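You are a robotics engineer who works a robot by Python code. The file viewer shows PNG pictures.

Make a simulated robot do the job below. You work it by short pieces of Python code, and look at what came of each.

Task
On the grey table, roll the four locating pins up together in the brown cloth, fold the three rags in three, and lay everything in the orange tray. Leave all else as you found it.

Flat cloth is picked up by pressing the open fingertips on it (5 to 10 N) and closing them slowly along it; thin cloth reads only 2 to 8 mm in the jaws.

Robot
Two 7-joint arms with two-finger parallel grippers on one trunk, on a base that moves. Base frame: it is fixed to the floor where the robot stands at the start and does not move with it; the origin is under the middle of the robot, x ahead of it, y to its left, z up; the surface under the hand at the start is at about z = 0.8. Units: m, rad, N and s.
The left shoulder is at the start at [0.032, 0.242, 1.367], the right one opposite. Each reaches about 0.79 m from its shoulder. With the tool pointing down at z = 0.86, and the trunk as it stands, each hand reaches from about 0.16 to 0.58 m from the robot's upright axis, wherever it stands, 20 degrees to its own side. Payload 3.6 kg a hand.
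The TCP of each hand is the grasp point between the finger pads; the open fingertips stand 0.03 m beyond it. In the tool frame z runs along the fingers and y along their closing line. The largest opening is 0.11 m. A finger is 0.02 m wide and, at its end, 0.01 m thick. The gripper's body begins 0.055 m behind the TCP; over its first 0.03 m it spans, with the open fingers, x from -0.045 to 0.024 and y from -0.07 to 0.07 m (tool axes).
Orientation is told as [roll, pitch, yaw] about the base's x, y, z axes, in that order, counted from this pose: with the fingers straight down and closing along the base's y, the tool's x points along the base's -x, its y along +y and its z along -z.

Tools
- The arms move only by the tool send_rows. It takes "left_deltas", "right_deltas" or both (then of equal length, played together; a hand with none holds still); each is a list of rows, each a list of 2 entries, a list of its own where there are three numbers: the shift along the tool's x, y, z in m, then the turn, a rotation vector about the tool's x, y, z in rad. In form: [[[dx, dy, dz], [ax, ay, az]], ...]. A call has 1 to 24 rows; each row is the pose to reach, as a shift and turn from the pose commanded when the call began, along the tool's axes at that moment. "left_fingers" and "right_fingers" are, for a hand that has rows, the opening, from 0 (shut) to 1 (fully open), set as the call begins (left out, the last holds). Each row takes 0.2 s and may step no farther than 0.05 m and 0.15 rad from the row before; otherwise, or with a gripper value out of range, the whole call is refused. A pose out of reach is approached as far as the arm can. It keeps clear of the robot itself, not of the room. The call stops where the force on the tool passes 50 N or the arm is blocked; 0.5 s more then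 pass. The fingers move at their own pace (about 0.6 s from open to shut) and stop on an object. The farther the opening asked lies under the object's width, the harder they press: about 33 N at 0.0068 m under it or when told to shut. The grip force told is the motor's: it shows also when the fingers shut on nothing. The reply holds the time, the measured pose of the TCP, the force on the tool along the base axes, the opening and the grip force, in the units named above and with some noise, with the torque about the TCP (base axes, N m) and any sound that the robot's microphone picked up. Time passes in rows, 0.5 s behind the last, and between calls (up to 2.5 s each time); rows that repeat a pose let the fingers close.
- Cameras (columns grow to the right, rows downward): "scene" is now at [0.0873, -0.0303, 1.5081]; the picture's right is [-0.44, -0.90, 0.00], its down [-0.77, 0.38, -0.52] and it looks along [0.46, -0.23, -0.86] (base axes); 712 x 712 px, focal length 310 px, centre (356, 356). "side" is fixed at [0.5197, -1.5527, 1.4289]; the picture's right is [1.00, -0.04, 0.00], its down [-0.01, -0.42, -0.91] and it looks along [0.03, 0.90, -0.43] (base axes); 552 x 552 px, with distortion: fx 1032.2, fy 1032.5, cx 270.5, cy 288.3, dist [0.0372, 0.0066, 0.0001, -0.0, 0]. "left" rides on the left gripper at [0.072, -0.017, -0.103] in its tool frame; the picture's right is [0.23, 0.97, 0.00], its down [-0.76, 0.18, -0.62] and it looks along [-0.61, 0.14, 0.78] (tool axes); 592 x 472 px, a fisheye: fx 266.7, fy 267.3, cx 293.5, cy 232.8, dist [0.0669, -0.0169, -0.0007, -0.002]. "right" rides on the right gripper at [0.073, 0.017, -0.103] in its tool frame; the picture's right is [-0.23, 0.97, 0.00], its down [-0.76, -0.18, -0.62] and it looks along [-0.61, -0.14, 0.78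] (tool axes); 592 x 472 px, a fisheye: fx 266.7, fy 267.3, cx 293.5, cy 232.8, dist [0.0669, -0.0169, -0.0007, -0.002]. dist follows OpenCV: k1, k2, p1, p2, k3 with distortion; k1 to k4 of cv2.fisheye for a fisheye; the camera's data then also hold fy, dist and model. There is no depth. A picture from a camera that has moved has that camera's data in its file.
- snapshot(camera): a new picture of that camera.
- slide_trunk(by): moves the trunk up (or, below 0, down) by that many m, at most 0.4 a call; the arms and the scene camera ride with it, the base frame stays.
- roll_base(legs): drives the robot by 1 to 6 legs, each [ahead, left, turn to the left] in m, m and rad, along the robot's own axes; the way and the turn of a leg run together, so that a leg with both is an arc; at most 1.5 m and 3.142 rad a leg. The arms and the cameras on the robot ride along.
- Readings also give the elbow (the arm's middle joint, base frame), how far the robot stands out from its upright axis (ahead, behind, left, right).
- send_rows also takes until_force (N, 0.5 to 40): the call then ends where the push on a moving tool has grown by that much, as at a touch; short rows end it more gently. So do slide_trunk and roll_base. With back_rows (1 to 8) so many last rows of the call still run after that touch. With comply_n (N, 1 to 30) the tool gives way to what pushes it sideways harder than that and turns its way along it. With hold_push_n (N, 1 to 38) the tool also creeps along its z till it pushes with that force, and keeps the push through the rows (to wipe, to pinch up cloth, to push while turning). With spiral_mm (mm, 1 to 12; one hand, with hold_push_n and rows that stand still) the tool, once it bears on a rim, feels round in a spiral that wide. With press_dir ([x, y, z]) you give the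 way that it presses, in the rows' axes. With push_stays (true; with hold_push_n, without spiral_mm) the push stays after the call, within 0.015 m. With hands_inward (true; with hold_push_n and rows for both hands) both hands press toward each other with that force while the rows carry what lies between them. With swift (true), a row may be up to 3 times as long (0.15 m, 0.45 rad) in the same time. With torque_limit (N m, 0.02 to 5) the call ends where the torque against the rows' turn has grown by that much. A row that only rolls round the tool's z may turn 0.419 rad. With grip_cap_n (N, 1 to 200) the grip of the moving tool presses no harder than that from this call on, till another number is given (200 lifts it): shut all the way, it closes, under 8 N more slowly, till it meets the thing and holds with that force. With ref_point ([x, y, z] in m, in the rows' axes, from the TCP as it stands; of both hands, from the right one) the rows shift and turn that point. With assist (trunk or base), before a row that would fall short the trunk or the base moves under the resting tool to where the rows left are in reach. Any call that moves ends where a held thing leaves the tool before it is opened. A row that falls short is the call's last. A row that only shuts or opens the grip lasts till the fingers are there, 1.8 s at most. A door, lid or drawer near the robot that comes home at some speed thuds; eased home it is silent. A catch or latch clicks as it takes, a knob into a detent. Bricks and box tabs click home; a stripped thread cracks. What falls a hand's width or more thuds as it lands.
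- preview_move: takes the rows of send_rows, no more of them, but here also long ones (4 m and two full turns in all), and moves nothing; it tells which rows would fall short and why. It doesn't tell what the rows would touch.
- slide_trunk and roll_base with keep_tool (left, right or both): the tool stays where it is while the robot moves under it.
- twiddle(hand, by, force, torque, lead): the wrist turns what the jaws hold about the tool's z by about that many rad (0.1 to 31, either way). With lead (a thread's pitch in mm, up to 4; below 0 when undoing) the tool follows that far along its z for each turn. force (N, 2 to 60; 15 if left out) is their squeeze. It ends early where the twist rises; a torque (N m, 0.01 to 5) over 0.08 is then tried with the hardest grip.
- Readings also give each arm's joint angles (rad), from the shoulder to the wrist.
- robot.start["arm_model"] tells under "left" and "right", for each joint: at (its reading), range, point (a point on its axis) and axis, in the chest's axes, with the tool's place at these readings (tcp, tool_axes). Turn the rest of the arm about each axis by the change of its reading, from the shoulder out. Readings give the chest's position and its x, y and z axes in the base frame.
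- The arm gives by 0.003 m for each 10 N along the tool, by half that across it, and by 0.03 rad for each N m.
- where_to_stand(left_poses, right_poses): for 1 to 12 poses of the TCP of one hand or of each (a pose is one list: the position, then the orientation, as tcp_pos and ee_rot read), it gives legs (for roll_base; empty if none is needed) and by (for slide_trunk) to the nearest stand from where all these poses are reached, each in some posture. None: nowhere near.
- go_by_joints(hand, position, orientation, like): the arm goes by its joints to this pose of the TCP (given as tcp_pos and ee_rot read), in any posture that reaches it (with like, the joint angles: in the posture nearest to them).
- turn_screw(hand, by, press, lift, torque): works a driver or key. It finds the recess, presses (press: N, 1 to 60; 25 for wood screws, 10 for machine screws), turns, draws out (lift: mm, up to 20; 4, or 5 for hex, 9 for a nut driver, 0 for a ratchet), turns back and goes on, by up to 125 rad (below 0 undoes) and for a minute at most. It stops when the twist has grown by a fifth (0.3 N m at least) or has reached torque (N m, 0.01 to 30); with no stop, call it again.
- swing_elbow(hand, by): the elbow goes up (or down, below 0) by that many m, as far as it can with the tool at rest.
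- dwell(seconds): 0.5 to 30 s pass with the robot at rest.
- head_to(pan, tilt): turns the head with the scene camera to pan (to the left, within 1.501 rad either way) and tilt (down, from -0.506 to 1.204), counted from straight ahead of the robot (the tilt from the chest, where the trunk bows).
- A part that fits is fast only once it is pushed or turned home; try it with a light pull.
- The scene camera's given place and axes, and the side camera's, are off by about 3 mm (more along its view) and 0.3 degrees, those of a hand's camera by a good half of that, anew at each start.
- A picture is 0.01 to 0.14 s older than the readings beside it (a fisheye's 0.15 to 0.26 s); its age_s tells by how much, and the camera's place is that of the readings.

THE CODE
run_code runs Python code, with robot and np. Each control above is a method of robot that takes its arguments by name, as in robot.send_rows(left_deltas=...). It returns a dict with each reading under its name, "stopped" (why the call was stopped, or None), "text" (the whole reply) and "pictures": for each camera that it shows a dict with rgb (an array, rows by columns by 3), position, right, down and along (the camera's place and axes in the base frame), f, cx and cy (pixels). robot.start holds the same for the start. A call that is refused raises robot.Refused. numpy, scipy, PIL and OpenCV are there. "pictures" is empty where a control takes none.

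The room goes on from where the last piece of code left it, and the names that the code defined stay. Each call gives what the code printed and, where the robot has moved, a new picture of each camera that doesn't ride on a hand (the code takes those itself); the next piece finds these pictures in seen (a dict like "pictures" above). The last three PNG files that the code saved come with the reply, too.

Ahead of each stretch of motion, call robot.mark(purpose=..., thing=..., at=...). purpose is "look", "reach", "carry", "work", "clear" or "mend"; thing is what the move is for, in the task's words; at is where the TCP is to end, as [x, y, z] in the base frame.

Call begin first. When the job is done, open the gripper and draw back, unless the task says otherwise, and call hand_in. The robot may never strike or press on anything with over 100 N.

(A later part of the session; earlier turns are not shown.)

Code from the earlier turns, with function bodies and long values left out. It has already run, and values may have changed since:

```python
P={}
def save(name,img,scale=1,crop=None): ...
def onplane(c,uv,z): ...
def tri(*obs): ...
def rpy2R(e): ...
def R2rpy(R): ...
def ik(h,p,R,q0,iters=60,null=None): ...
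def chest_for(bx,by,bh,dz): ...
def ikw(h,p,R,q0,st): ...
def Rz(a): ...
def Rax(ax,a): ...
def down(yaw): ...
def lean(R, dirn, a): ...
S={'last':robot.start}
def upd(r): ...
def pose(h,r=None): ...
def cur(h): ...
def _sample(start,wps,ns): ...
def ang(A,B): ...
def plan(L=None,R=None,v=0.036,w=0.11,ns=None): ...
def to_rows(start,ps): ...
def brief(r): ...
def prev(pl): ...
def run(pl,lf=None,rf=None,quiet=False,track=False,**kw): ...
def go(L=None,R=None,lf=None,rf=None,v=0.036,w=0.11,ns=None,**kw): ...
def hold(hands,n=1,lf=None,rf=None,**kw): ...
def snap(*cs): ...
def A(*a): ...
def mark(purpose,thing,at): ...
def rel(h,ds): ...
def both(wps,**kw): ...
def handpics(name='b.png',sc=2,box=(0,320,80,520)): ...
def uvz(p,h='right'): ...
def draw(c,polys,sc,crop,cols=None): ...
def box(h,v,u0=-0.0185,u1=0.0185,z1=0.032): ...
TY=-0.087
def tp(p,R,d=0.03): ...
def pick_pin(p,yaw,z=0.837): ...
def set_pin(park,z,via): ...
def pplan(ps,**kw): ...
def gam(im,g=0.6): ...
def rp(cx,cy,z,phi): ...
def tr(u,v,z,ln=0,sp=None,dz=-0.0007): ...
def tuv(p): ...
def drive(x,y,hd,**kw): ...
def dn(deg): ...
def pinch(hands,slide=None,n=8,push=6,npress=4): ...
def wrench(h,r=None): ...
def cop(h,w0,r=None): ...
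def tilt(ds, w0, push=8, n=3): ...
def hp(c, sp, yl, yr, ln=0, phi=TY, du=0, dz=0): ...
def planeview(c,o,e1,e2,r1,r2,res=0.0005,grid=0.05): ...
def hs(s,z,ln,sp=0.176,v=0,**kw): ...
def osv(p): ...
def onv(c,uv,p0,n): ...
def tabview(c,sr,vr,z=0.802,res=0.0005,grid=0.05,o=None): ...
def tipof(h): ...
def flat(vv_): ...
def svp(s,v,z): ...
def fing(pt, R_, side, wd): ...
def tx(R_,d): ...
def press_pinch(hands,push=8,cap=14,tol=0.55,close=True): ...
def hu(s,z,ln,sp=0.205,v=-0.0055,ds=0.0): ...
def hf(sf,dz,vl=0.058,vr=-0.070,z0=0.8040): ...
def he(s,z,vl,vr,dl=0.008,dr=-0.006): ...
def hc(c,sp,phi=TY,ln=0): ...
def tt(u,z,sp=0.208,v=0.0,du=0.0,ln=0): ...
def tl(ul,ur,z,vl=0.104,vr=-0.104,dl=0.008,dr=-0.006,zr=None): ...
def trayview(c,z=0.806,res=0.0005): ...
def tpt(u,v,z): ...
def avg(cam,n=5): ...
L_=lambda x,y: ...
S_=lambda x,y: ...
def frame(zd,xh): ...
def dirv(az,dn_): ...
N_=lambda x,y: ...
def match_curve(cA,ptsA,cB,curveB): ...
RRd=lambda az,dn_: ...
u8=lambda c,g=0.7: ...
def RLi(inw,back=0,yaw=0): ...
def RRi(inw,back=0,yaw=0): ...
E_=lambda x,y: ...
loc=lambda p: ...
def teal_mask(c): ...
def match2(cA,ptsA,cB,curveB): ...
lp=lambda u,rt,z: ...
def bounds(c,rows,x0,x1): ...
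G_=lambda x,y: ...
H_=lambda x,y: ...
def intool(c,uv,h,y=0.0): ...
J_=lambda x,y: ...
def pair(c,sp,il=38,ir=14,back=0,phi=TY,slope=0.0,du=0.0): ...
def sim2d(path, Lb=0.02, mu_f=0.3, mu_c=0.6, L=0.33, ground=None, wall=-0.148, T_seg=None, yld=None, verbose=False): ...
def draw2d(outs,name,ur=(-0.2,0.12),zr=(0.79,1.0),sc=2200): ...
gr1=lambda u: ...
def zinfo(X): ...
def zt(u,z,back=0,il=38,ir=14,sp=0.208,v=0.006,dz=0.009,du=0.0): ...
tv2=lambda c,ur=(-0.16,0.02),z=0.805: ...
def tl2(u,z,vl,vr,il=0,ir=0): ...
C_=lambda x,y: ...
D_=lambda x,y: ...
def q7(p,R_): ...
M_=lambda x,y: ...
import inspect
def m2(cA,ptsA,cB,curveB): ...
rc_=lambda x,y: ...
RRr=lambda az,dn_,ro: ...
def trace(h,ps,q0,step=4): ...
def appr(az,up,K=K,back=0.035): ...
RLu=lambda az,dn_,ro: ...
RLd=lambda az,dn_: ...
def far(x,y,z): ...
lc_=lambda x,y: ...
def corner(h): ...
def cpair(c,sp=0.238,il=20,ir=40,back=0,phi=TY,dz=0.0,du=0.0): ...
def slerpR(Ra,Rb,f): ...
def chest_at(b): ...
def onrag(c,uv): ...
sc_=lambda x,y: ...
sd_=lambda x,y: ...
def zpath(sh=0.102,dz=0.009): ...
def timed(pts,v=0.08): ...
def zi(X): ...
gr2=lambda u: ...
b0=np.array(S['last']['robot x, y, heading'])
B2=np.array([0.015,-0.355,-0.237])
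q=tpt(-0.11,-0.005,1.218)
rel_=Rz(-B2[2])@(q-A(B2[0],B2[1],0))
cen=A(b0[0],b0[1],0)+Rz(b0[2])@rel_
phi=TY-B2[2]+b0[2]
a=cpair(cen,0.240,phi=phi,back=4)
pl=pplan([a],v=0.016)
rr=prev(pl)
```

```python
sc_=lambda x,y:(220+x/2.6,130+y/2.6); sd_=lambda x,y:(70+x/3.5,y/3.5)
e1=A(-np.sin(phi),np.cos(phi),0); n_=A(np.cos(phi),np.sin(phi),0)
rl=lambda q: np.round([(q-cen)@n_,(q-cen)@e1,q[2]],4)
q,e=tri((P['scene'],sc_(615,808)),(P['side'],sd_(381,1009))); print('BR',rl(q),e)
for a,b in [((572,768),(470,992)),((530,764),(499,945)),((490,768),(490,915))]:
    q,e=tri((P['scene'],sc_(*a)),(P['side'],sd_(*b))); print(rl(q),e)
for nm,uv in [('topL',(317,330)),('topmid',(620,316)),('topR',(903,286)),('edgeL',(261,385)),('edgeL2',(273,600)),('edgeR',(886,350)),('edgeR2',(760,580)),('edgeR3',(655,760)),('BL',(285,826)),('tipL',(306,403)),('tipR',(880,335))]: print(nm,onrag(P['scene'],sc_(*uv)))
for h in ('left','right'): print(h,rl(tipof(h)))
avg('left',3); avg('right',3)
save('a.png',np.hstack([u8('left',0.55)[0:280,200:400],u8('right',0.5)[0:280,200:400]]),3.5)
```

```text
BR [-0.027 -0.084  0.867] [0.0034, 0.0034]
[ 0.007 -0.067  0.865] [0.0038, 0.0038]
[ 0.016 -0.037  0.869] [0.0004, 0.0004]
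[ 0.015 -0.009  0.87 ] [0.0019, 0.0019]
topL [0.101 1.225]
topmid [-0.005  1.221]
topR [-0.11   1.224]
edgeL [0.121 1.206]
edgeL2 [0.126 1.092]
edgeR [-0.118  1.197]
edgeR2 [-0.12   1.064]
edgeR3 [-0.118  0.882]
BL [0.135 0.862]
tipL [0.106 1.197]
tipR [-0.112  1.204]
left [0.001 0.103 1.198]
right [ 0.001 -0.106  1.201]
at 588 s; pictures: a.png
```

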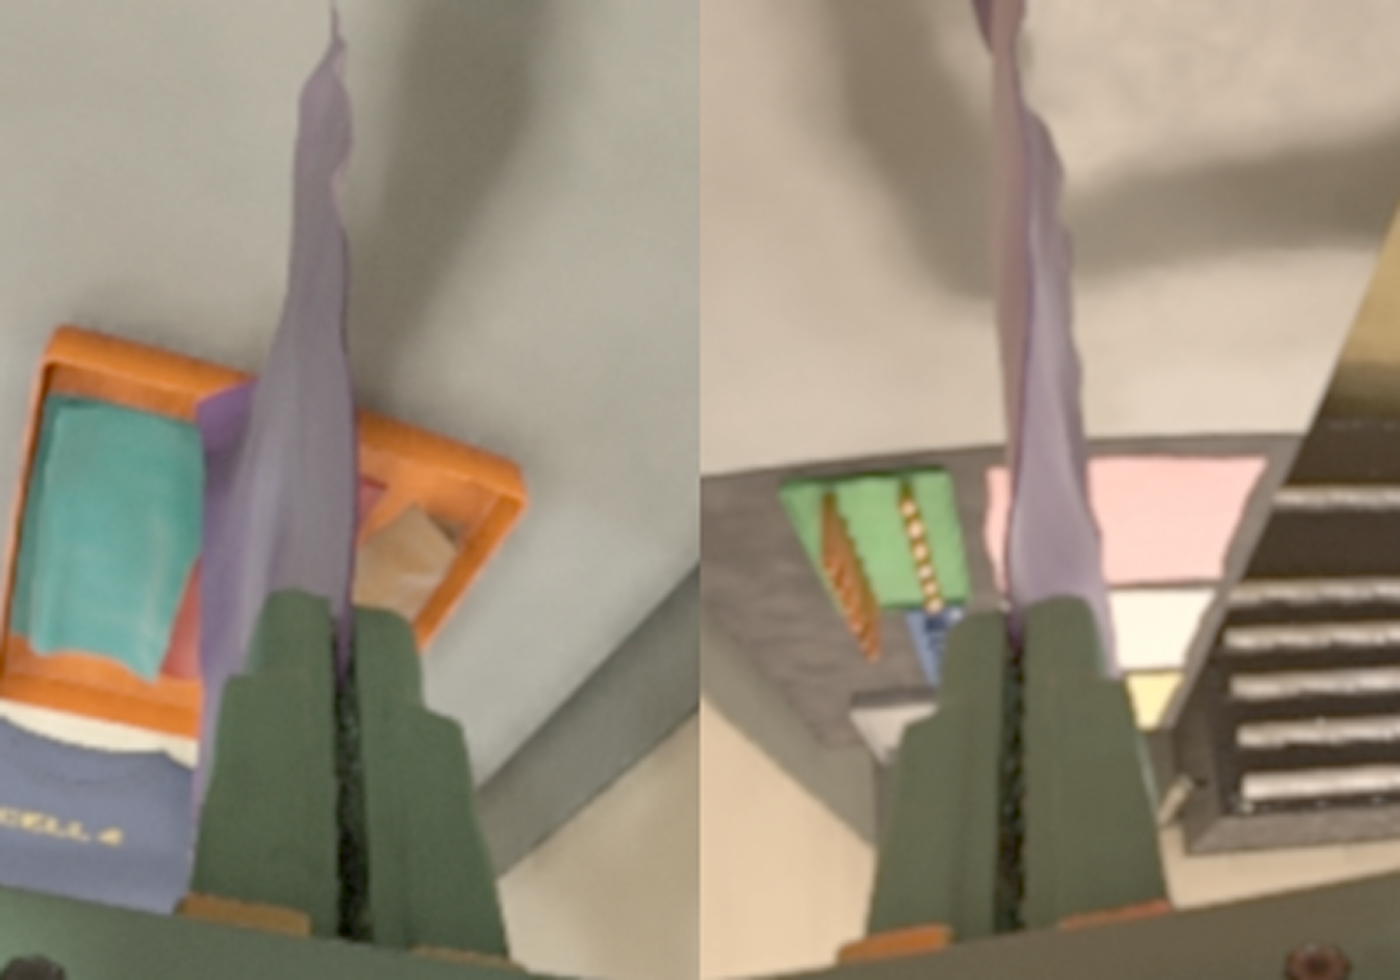

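```python
src=inspect.getsource(sim2d).replace('def sim2d(','def sim2f(').replace('verbose=False)','verbose=False,fl=0.0,damp=0.97)').replace('rest=np.zeros(N-2)','rest=np.zeros(N-2); rest[:7]=rad(fl)/7').replace('X[:8,0]-=np.linspace(0.002,0,8); ','').replace('dt*V*0.9','dt*V*damp')
exec(src)
def tm(pts,v=0.08): return [(*pts[0],0,0),(*pts[0],0,0.6)]+timed(pts,v)[1:]
o_=sim2f(tm([(-0.1,1.2),(-0.1,1.19)]),0.016,0.6,0.6,0.335,gr2,wall=-0.3,fl=-50); print(np.round(o_[-1][:8],4))
paths={'plain':[(-0.105,1.168),(-0.075,1.152),(-0.035,1.128),(0.01,1.094),(0.052,1.055),(0.07,1.03)],
'drag':[(-0.125,1.162),(-0.10,1.147),(-0.06,1.14),(-0.02,1.128),(0.015,1.10),(0.052,1.055),(0.07,1.03)],
'drag2':[(-0.125,1.162),(-0.11,1.147),(-0.07,1.142),(-0.04,1.137),(-0.005,1.12),(0.052,1.055),(0.07,1.03)]}
outs=[]
for nm,pp_ in paths.items():
    for mu,fl in [(0.5,-50),(0.9,-50)]:
        o_=sim2f(tm(pp_,0.1),0.016,mu,mu,0.335,gr2,wall=-0.3,fl=fl); outs.append(o_); print(nm,mu,[float(round(X[0,0],3)) for X in o_])
draw2d(outs,'a.png',(-0.16,0.1),(0.80,0.92),2400)
```

```text
[[-0.096  0.85 ]
 [-0.098  0.855]
 [-0.099  0.86 ]
 [-0.1    0.865]
 [-0.101  0.87 ]
 [-0.101  0.875]
 [-0.101  0.88 ]
 [-0.101  0.885]]
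plain 0.5 [-0.101, -0.092, -0.079, -0.079, -0.075, -0.075]
plain 0.9 [-0.101, -0.092, -0.082, -0.078, -0.078, -0.078]
drag 0.5 [-0.121, -0.12, -0.113, -0.083, -0.081, -0.081, -0.081]
drag 0.9 [-0.121, -0.12, -0.114, -0.096, -0.095, -0.095, -0.095]
drag2 0.5 [-0.121, -0.119, -0.119, -0.087, -0.08, -0.08, -0.079]
drag2 0.9 [-0.121, -0.119, -0.119, -0.093, -0.092, -0.091, -0.091]
at 588 s; pictures: a.png
```

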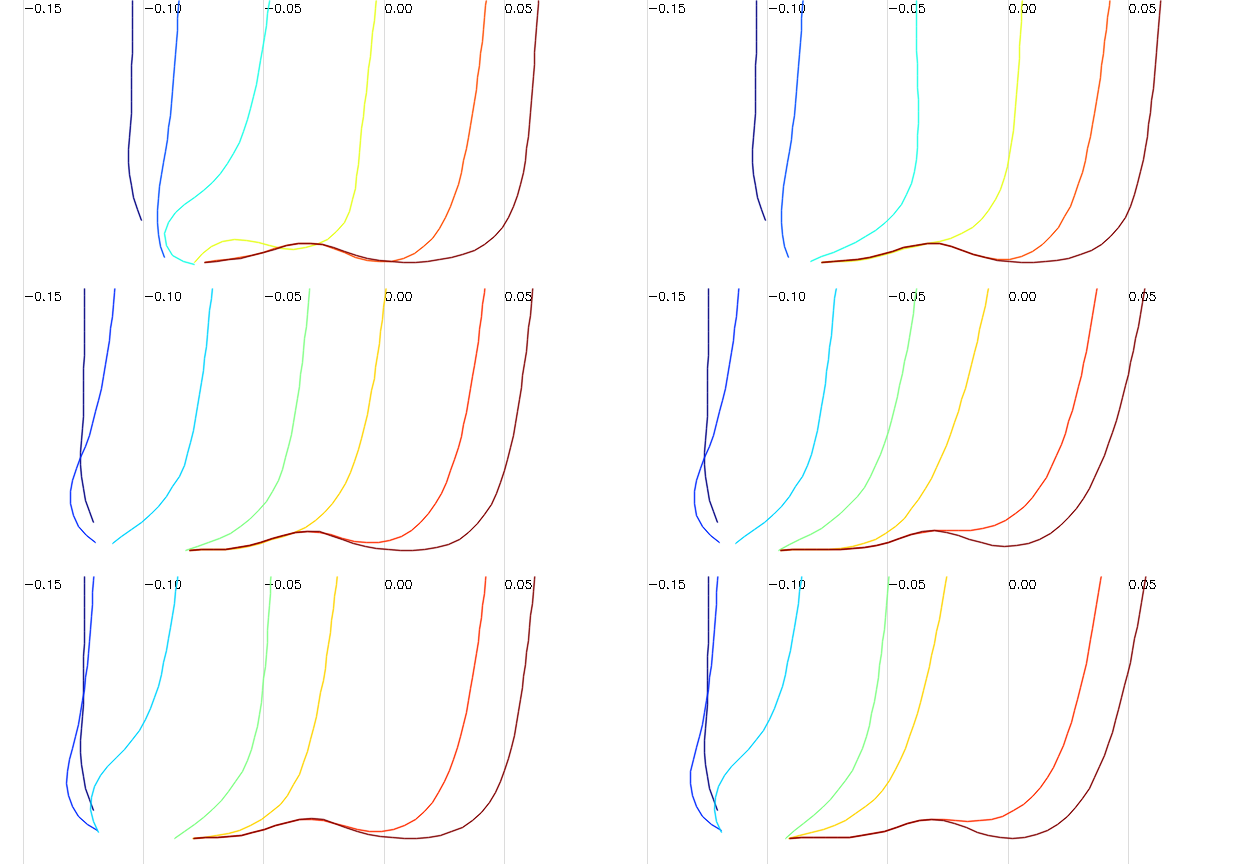

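```python
B2=np.array([0.003,-0.358,-0.237])
mark('carry','purple rag',tpt(-0.122,0.105,1.225))
r=drive(*B2)
avg('scene',6); avg('side',6)
avg('scene',3); avg('side',3)
cl,cr=corner('left'),corner('right'); print(tuv(cl),cl[2],tuv(cr),cr[2])
save('b.png',u8('scene',0.55),2.6,(220,130,660,540))
save('c.png',u8('side',0.5),2.6,(20,60,380,510))
```

```text
t=590.5 stop=None
 l p=[0.3771, -0.4251, 1.2254] rpy=[ 0.08  -0.349 -1.696] F=[1.1 0.3 0.5] w=0.0020 g=20.6 q=[ 2.04  0.49 -1.32  1.96  2.46 -1.79  0.68] el=[ 0.41 -0.09  1.32]
 r p=[0.3541, -0.6632, 1.2239] rpy=[-0.089 -0.698  1.534] F=[-0.1  0.2  0.1] w=0.0019 g=20.0 q=[ 1.73  1.08 -1.11  1.86  2.81 -1.83 -0.23] el=[ 0.1  -0.9   1.24]
base [-0.0049, -0.3584, -0.246]
[-0.122  0.106] 1.2176388273494534 [-0.125 -0.135] 1.21779522527857
at 592 s; pictures: scene, side, b.png, c.png
```

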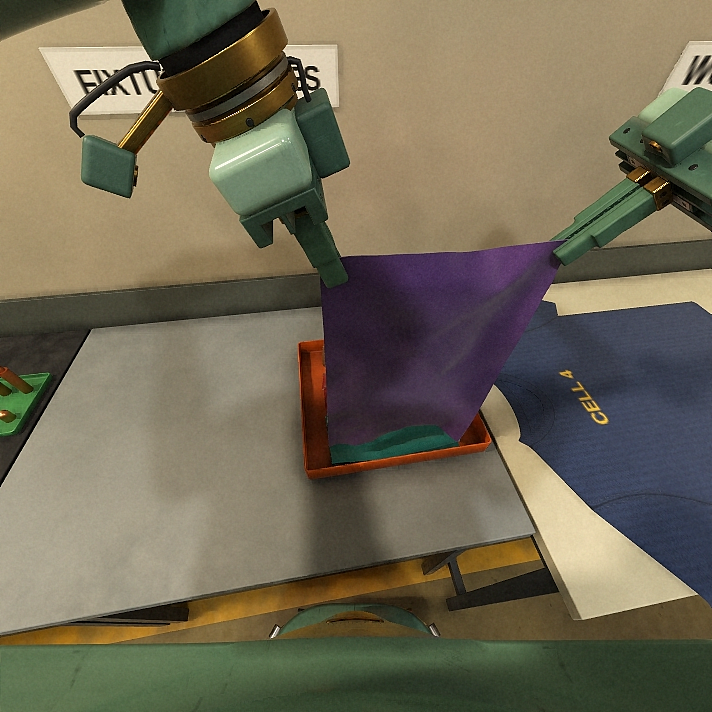

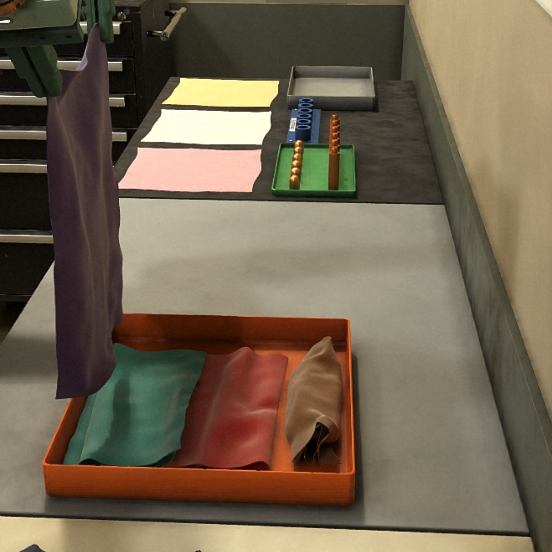

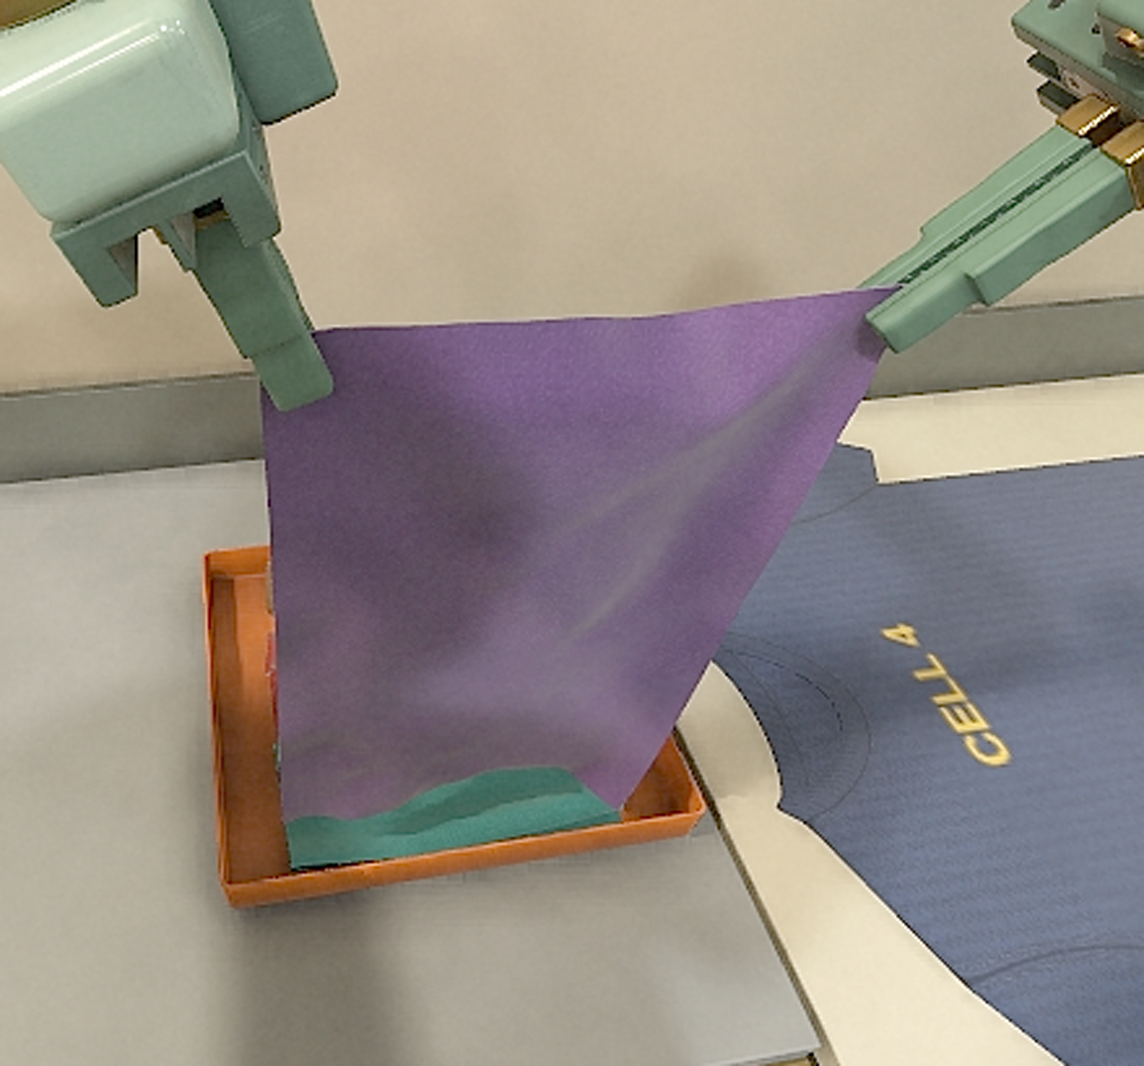

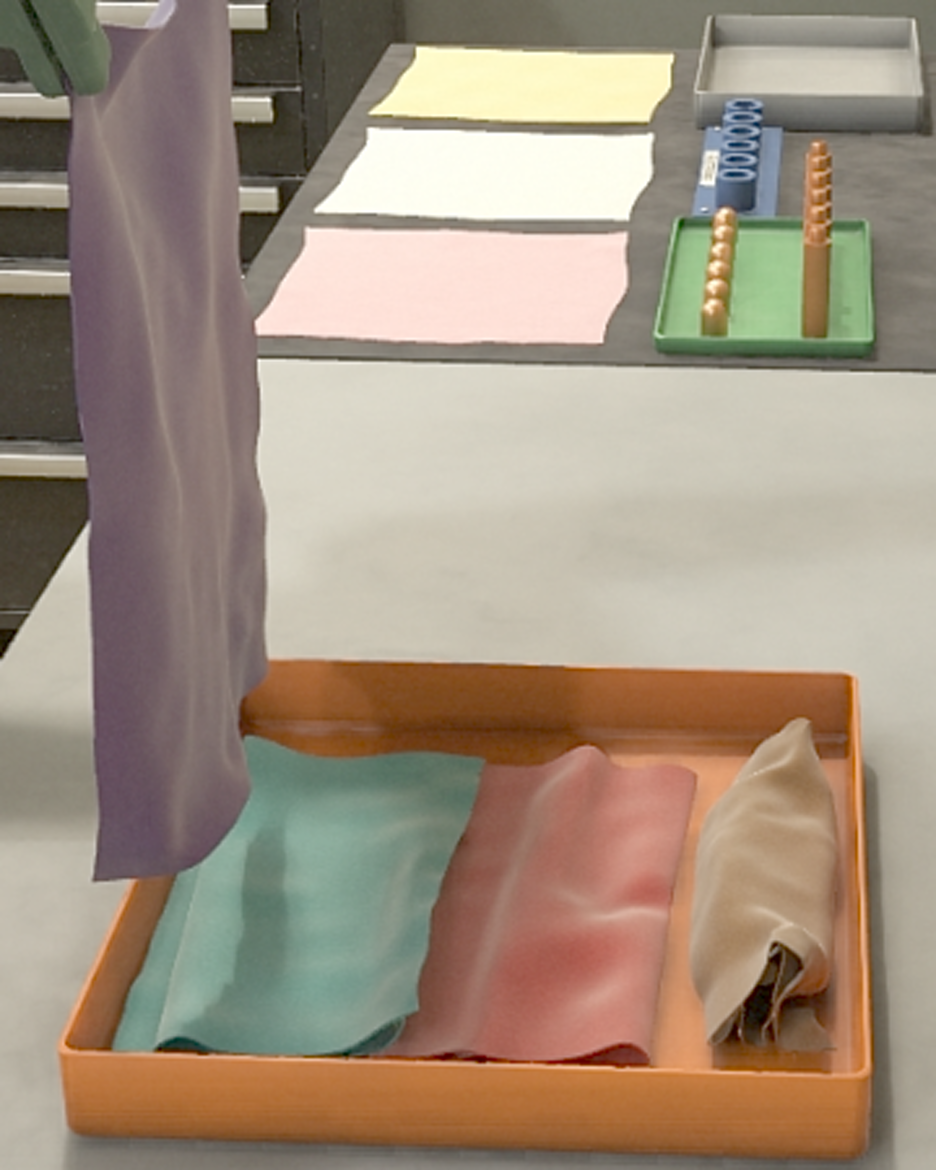

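```python
def cz(u,z,v=-0.012,back=0,sp=0.241,dz=0.002,du=0.0,il=20,ir=40): return cpair(tpt(u,v,z+0.019),sp,il,ir,back,TY,dz,du)
ps=[cz(-0.116,1.172,-0.014,4),cz(-0.098,1.150,-0.014,3),cz(-0.062,1.141,-0.014,2),cz(-0.022,1.129,-0.013,0)]
pl=pplan(ps,v=[0.014,0.014,0.018,0.016]); rr=prev(pl)
if 'every row' in rr['text']:
    mark('work','purple rag',ps[-1][0][0])
    r=run(pl)
    avg('scene',3); avg('side',3)
    save('b.png',u8('scene',0.55),4,(280,260,540,500))
    save('c.png',u8('side',0.5),4,(30,250,330,510))
```

```text
preview n=12: every row is in reach
t=595.0 stop=None
 l p=[0.4779, -0.4334, 1.1566] rpy=[ 0.003 -0.347 -1.656] F=[0.8 0.1 0.5] w=0.0020 g=20.8 q=[ 1.82  0.47 -1.35  1.67  2.33 -1.79  0.39] el=[ 0.43 -0.1   1.26]
 r p=[0.4569, -0.6712, 1.1529] rpy=[-0.003 -0.7    1.489] F=[-0.1  0.1  0. ] w=0.0019 g=19.9 q=[ 1.61  0.81 -1.17  1.45  2.69 -1.88 -0.42] el=[ 0.18 -0.86  1.21]
  left joints allow a turn about the tool's z of: [4.014, -3.316] | right joints allow a turn about the tool's z of: [3.665, -3.316] (wall 20s)
at 596 s; pictures: scene, side, b.png, c.png
```

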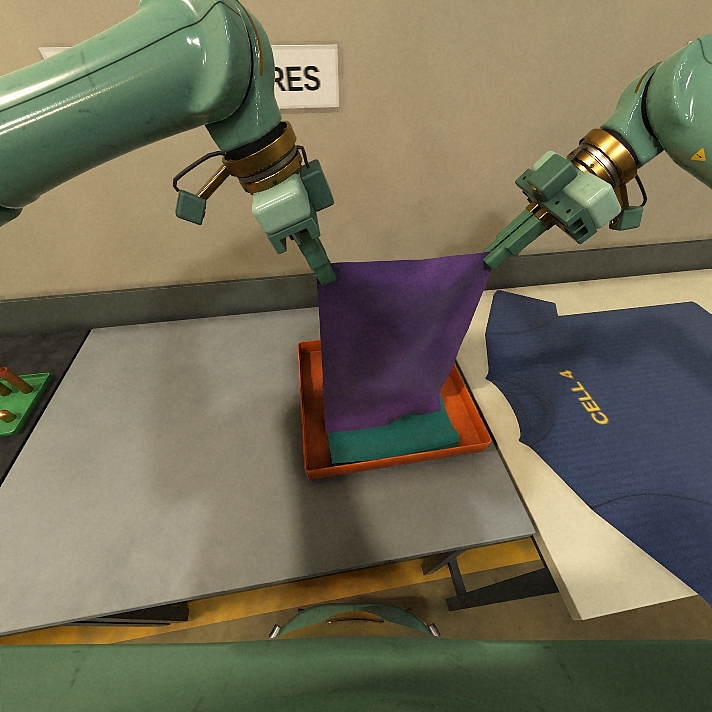

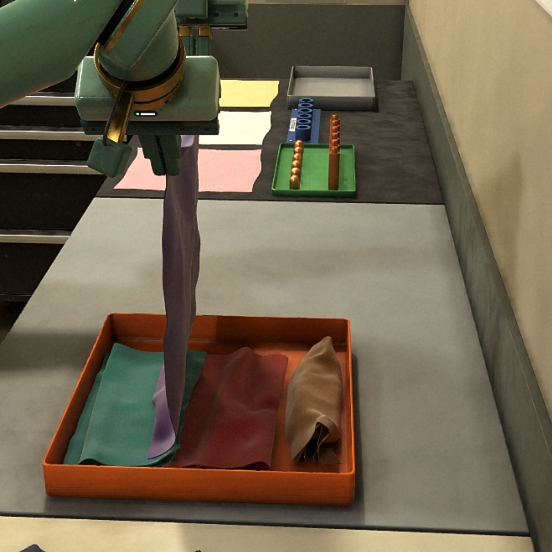

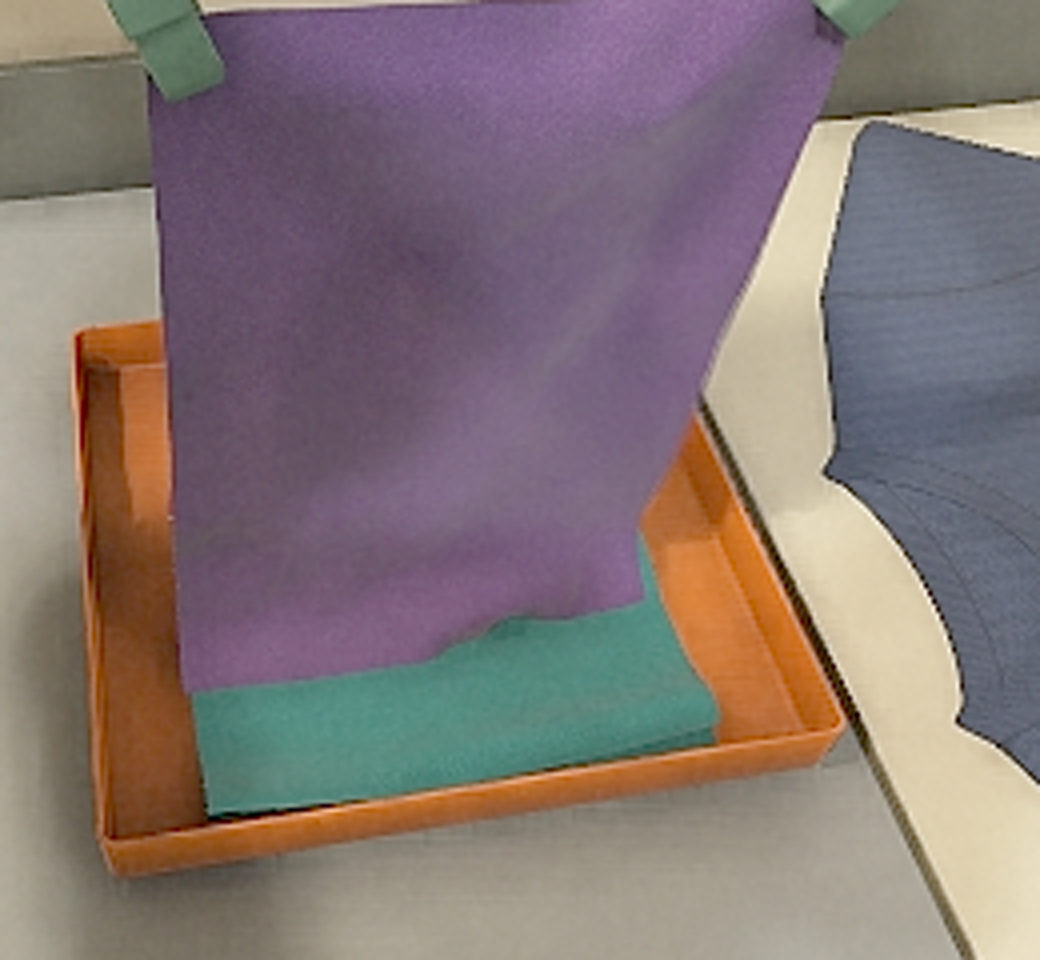

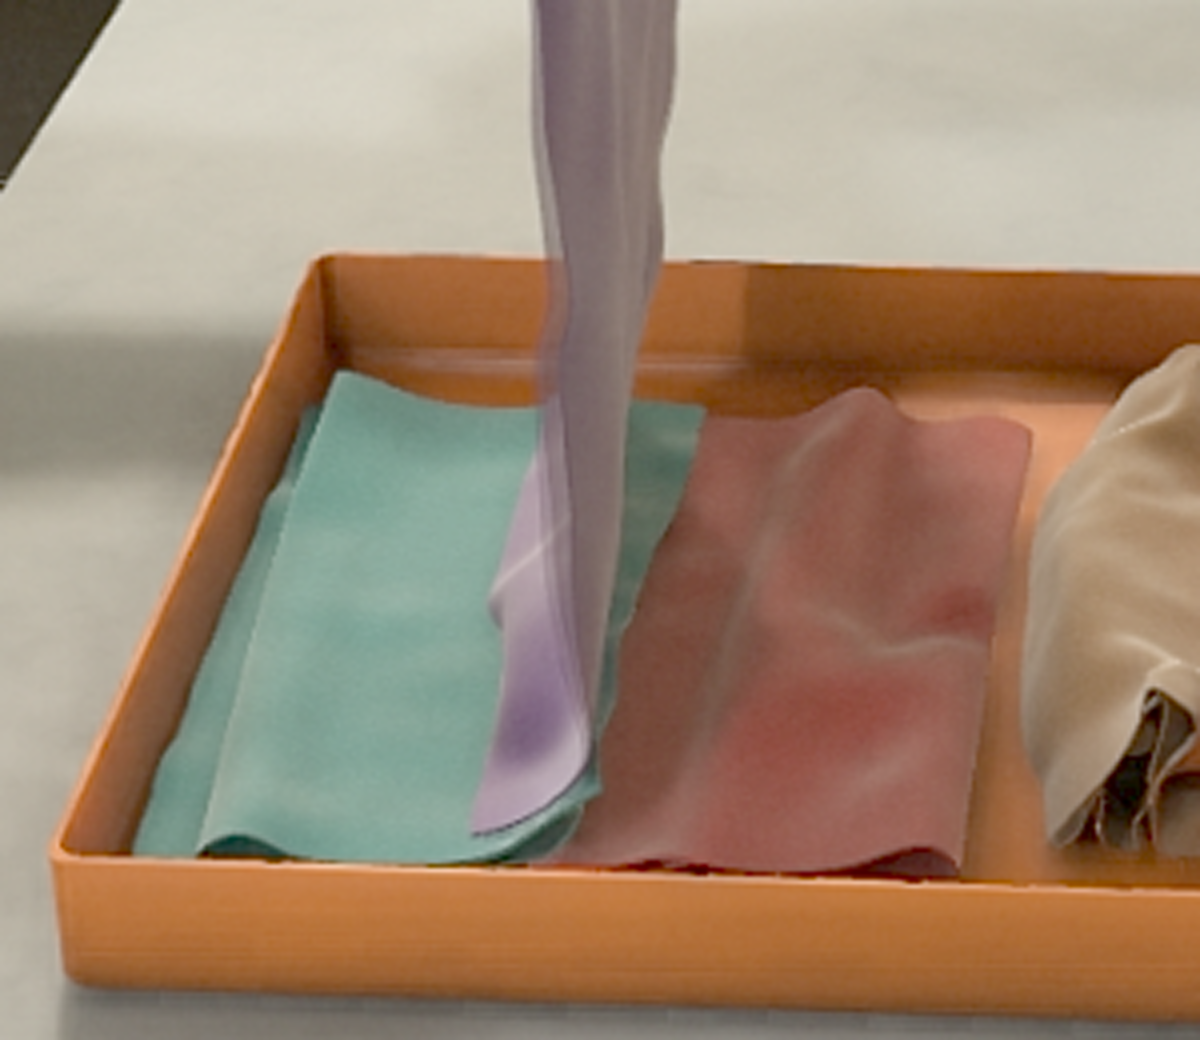

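```python
avg('scene',6); avg('side',5); avg('left',3); avg('right',3)
save('b.png',u8('scene',0.55),8,(315,370,465,450))
save('c.png',u8('side',0.5),7,(120,320,230,480))
handpics('a.png',2,(0,300,140,460))
sc_=lambda x,y:(280+x/4,260+y/4); sd_=lambda x,y:(30+x/4,250+y/4)
q,e=tri((P['scene'],sc_(645,598)),(P['side'],sd_(472,835))); print(tuv(q),q[2],e)
for uv in [(187,692),(300,680),(430,658),(510,618),(570,615),(645,598)]: print(tuv(onplane(P['scene'],sc_(*uv),0.812)))
for uv in [(210,815),(718,722)]: print('teal fold',tuv(onplane(P['scene'],sc_(*uv),0.816)))
```

```text
[-0.055 -0.118] 0.8106444337721074 [0.0029, 0.0029]
[-0.068  0.123]
[-0.07   0.068]
[-0.069  0.002]
[-0.053 -0.044]
[-0.056 -0.075]
[-0.053 -0.116]
teal fold [-0.133  0.119]
teal fold [-0.126 -0.126]
at 596 s; pictures: b.png, c.png, a.png
```

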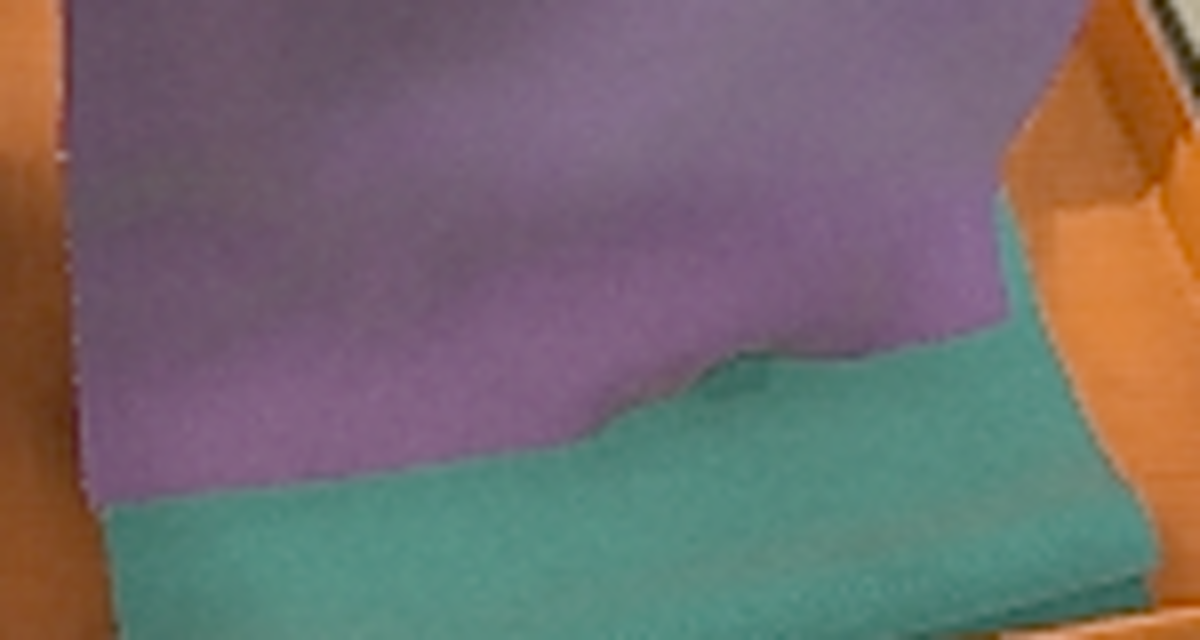

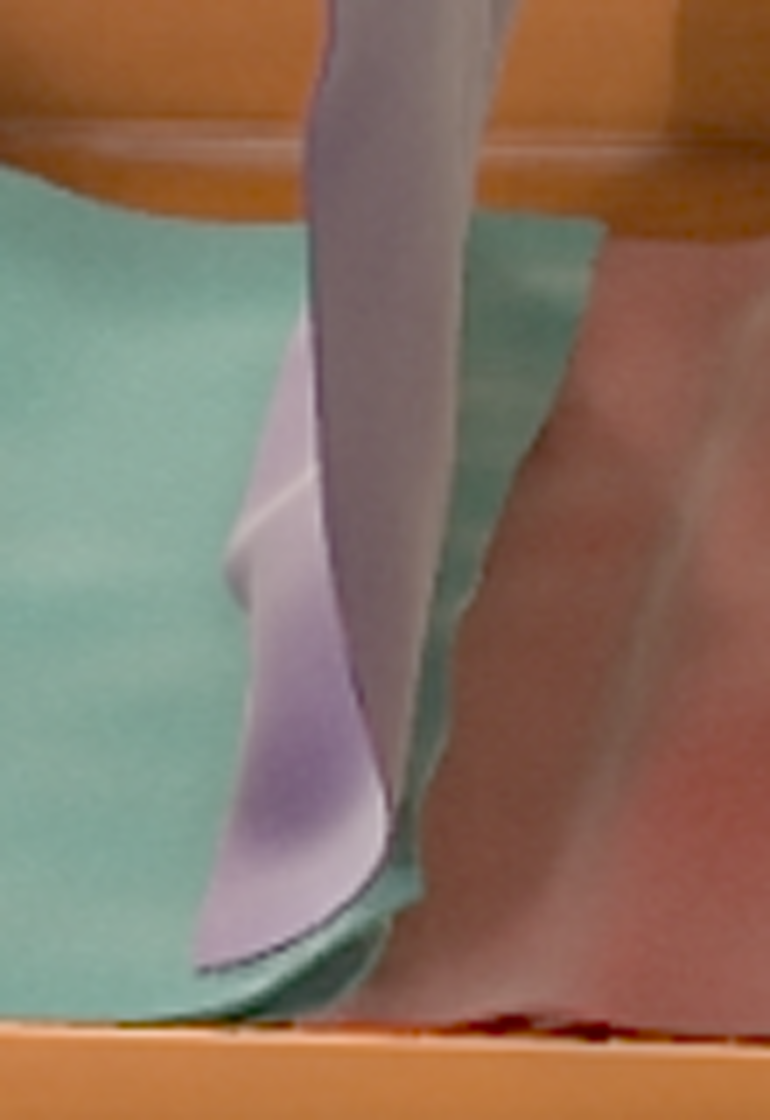

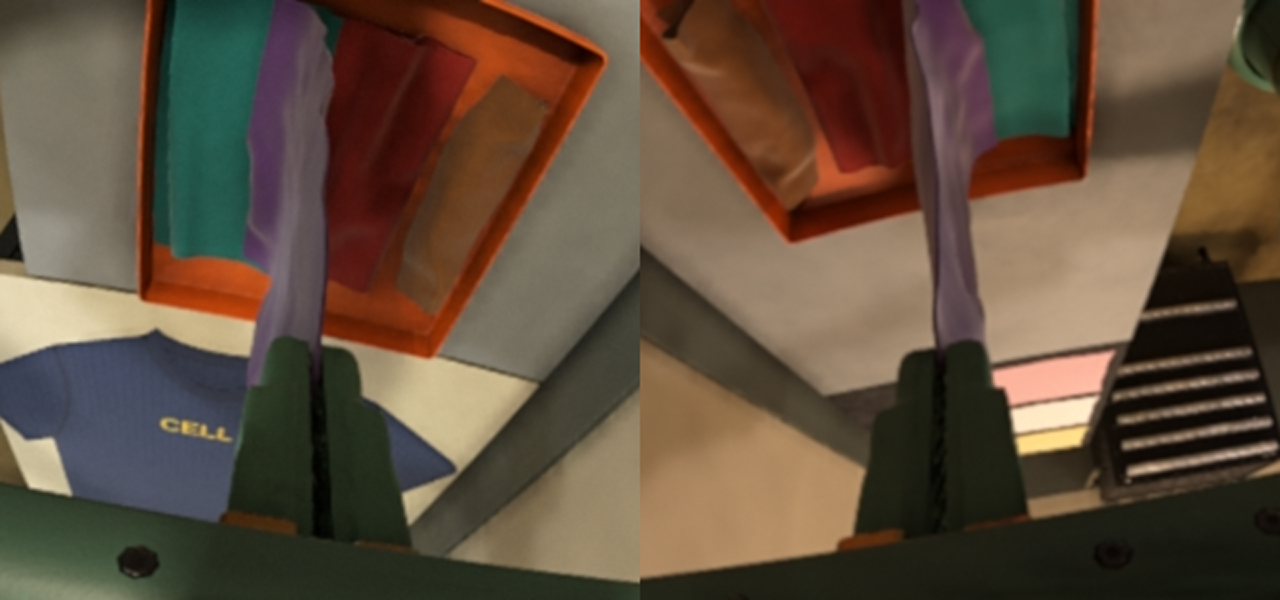

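```python
done=[(-0.116,1.172),(-0.098,1.150),(-0.062,1.141),(-0.022,1.129)]
def tm2(a,b): 
    t=tm(a,0.07); t.append((*a[-1],0,0.8)); return t+timed([a[-1]]+b,0.08)[1:]
A2=[(0.02,1.098),(0.06,1.06),(0.082,1.034)]
B2_=[(0.068,1.025),(0.033,1.014),(-0.018,0.979),(-0.068,0.94),(-0.076,0.92)]
C2_=[(-0.06,0.906),(-0.026,0.886),(0.0,0.862),(0.009,0.849),(0.013,0.842)]
outs=[]
for Lb,mu in [(0.016,0.2),(0.016,0.3),(0.016,0.4),(0.02,0.3)]:
    o_=sim2f(tm2(done,A2+B2_+C2_),Lb,mu,mu,0.335,gr2,wall=-0.3,fl=5,damp=0.95); outs.append(o_[4:]); print(Lb,mu,[float(round(X[0,0],3)) for X in o_],zi(o_[-1]))
draw2d(outs,'a.png',(-0.12,0.14),(0.79,1.0),2400)
```

```text
0.016 0.2 [-0.116, -0.112, -0.101, -0.071, -0.062, -0.062, -0.062, -0.062, -0.062, -0.062, -0.062, -0.062, -0.062, -0.062, -0.062, -0.062, -0.062, -0.062] {'edge': -0.062, 'f1': 0.045, 's1': 0.115, 'f2': -0.067, 's2': 0.24, 'h1': 0.023, 'h2': 0.024}
0.016 0.3 [-0.116, -0.112, -0.104, -0.074, -0.065, -0.065, -0.065, -0.065, -0.065, -0.065, -0.065, -0.065, -0.065, -0.065, -0.065, -0.065, -0.065, -0.065] {'edge': -0.065, 'f1': 0.044, 's1': 0.115, 'f2': -0.067, 's2': 0.24, 'h1': 0.023, 'h2': 0.025}
0.016 0.4 [-0.116, -0.112, -0.108, -0.077, -0.066, -0.066, -0.066, -0.066, -0.066, -0.066, -0.066, -0.066, -0.066, -0.066, -0.066, -0.066, -0.066, -0.066] {'edge': -0.066, 'f1': 0.044, 's1': 0.115, 'f2': -0.066, 's2': 0.24, 'h1': 0.023, 'h2': 0.025}
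0.02 0.3 [-0.117, -0.111, -0.11, -0.078, -0.066, -0.066, -0.066, -0.066, -0.066, -0.066, -0.066, -0.066, -0.066, -0.066, -0.066, -0.066, -0.066, -0.066] {'edge': -0.066, 'f1': 0.042, 's1': 0.115, 'f2': -0.067, 's2': 0.235, 'h1': 0.029, 'h2': 0.028}
at 596 s; pictures: a.png
```

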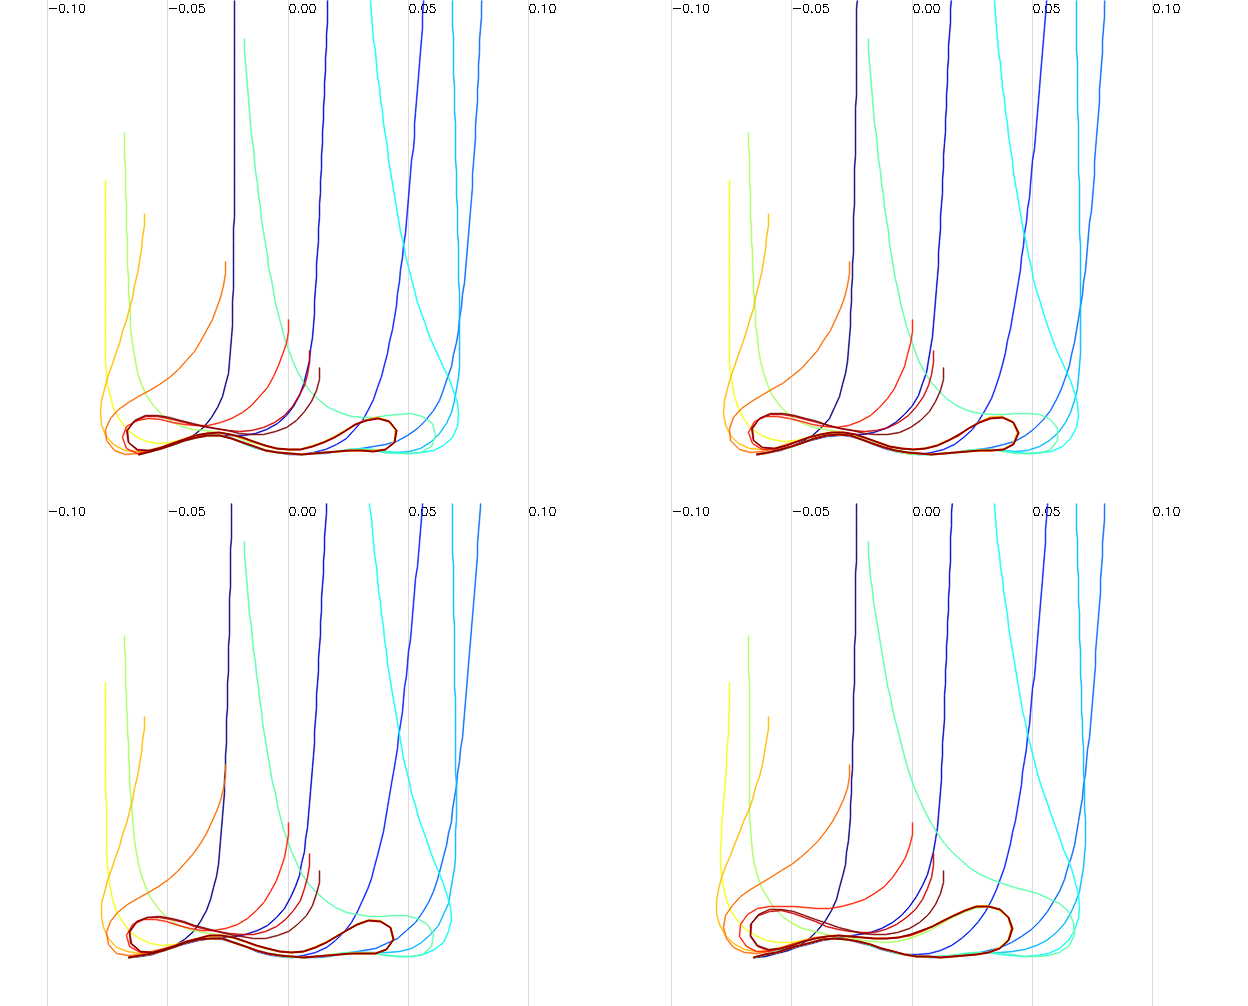

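```python
pts=A2+B2_[:4]; vs=np.linspace(-0.012,-0.004,len(pts))
ps=[cz(u,z,v_,du=-0.008 if i else -0.004) for i,((u,z),v_) in enumerate(zip(pts,vs))]
pl=pplan(ps,v=[0.018,0.018,0.014,0.009,0.015,0.018,0.018]); print(len(pl['left'])); rr=prev(pl)
if 'every row' in rr['text']:
    mark('work','purple rag',ps[-1][0][0])
    r=run(pl)
    avg('scene',3); avg('side',3); avg('left',2); avg('right',2)
    handpics('a.png',2,(0,300,140,460))
    save('b.png',u8('scene',0.55),4,(280,280,540,500))
    save('c.png',u8('side',0.5),4,(60,250,360,510))
```

```text
23
preview n=23: every row is in reach
t=600.7 stop=None
 l p=[0.4285, -0.4189, 0.9676] rpy=[ 0.002 -0.349 -1.658] F=[1.2 0.1 0.5] w=0.0020 g=21.0 q=[ 1.4   0.56 -1.45  1.94  1.78 -1.52  0.39] el=[ 0.42 -0.06  1.14]
 r p=[0.4158, -0.6587, 0.9645] rpy=[ 0.003 -0.702  1.482] F=[-0.1  0.   0.3] w=0.0019 g=20.0 q=[ 1.16  0.91 -1.15  1.65  2.32 -1.49 -0.73] el=[ 0.13 -0.87  1.12]
  left joints allow a turn about the tool's z of: [3.491, -2.618] | right joints allow a turn about the tool's z of: [4.189, -2.967] (wall 57s)
at 601 s; pictures: scene, side, a.png, b.png, c.png
```

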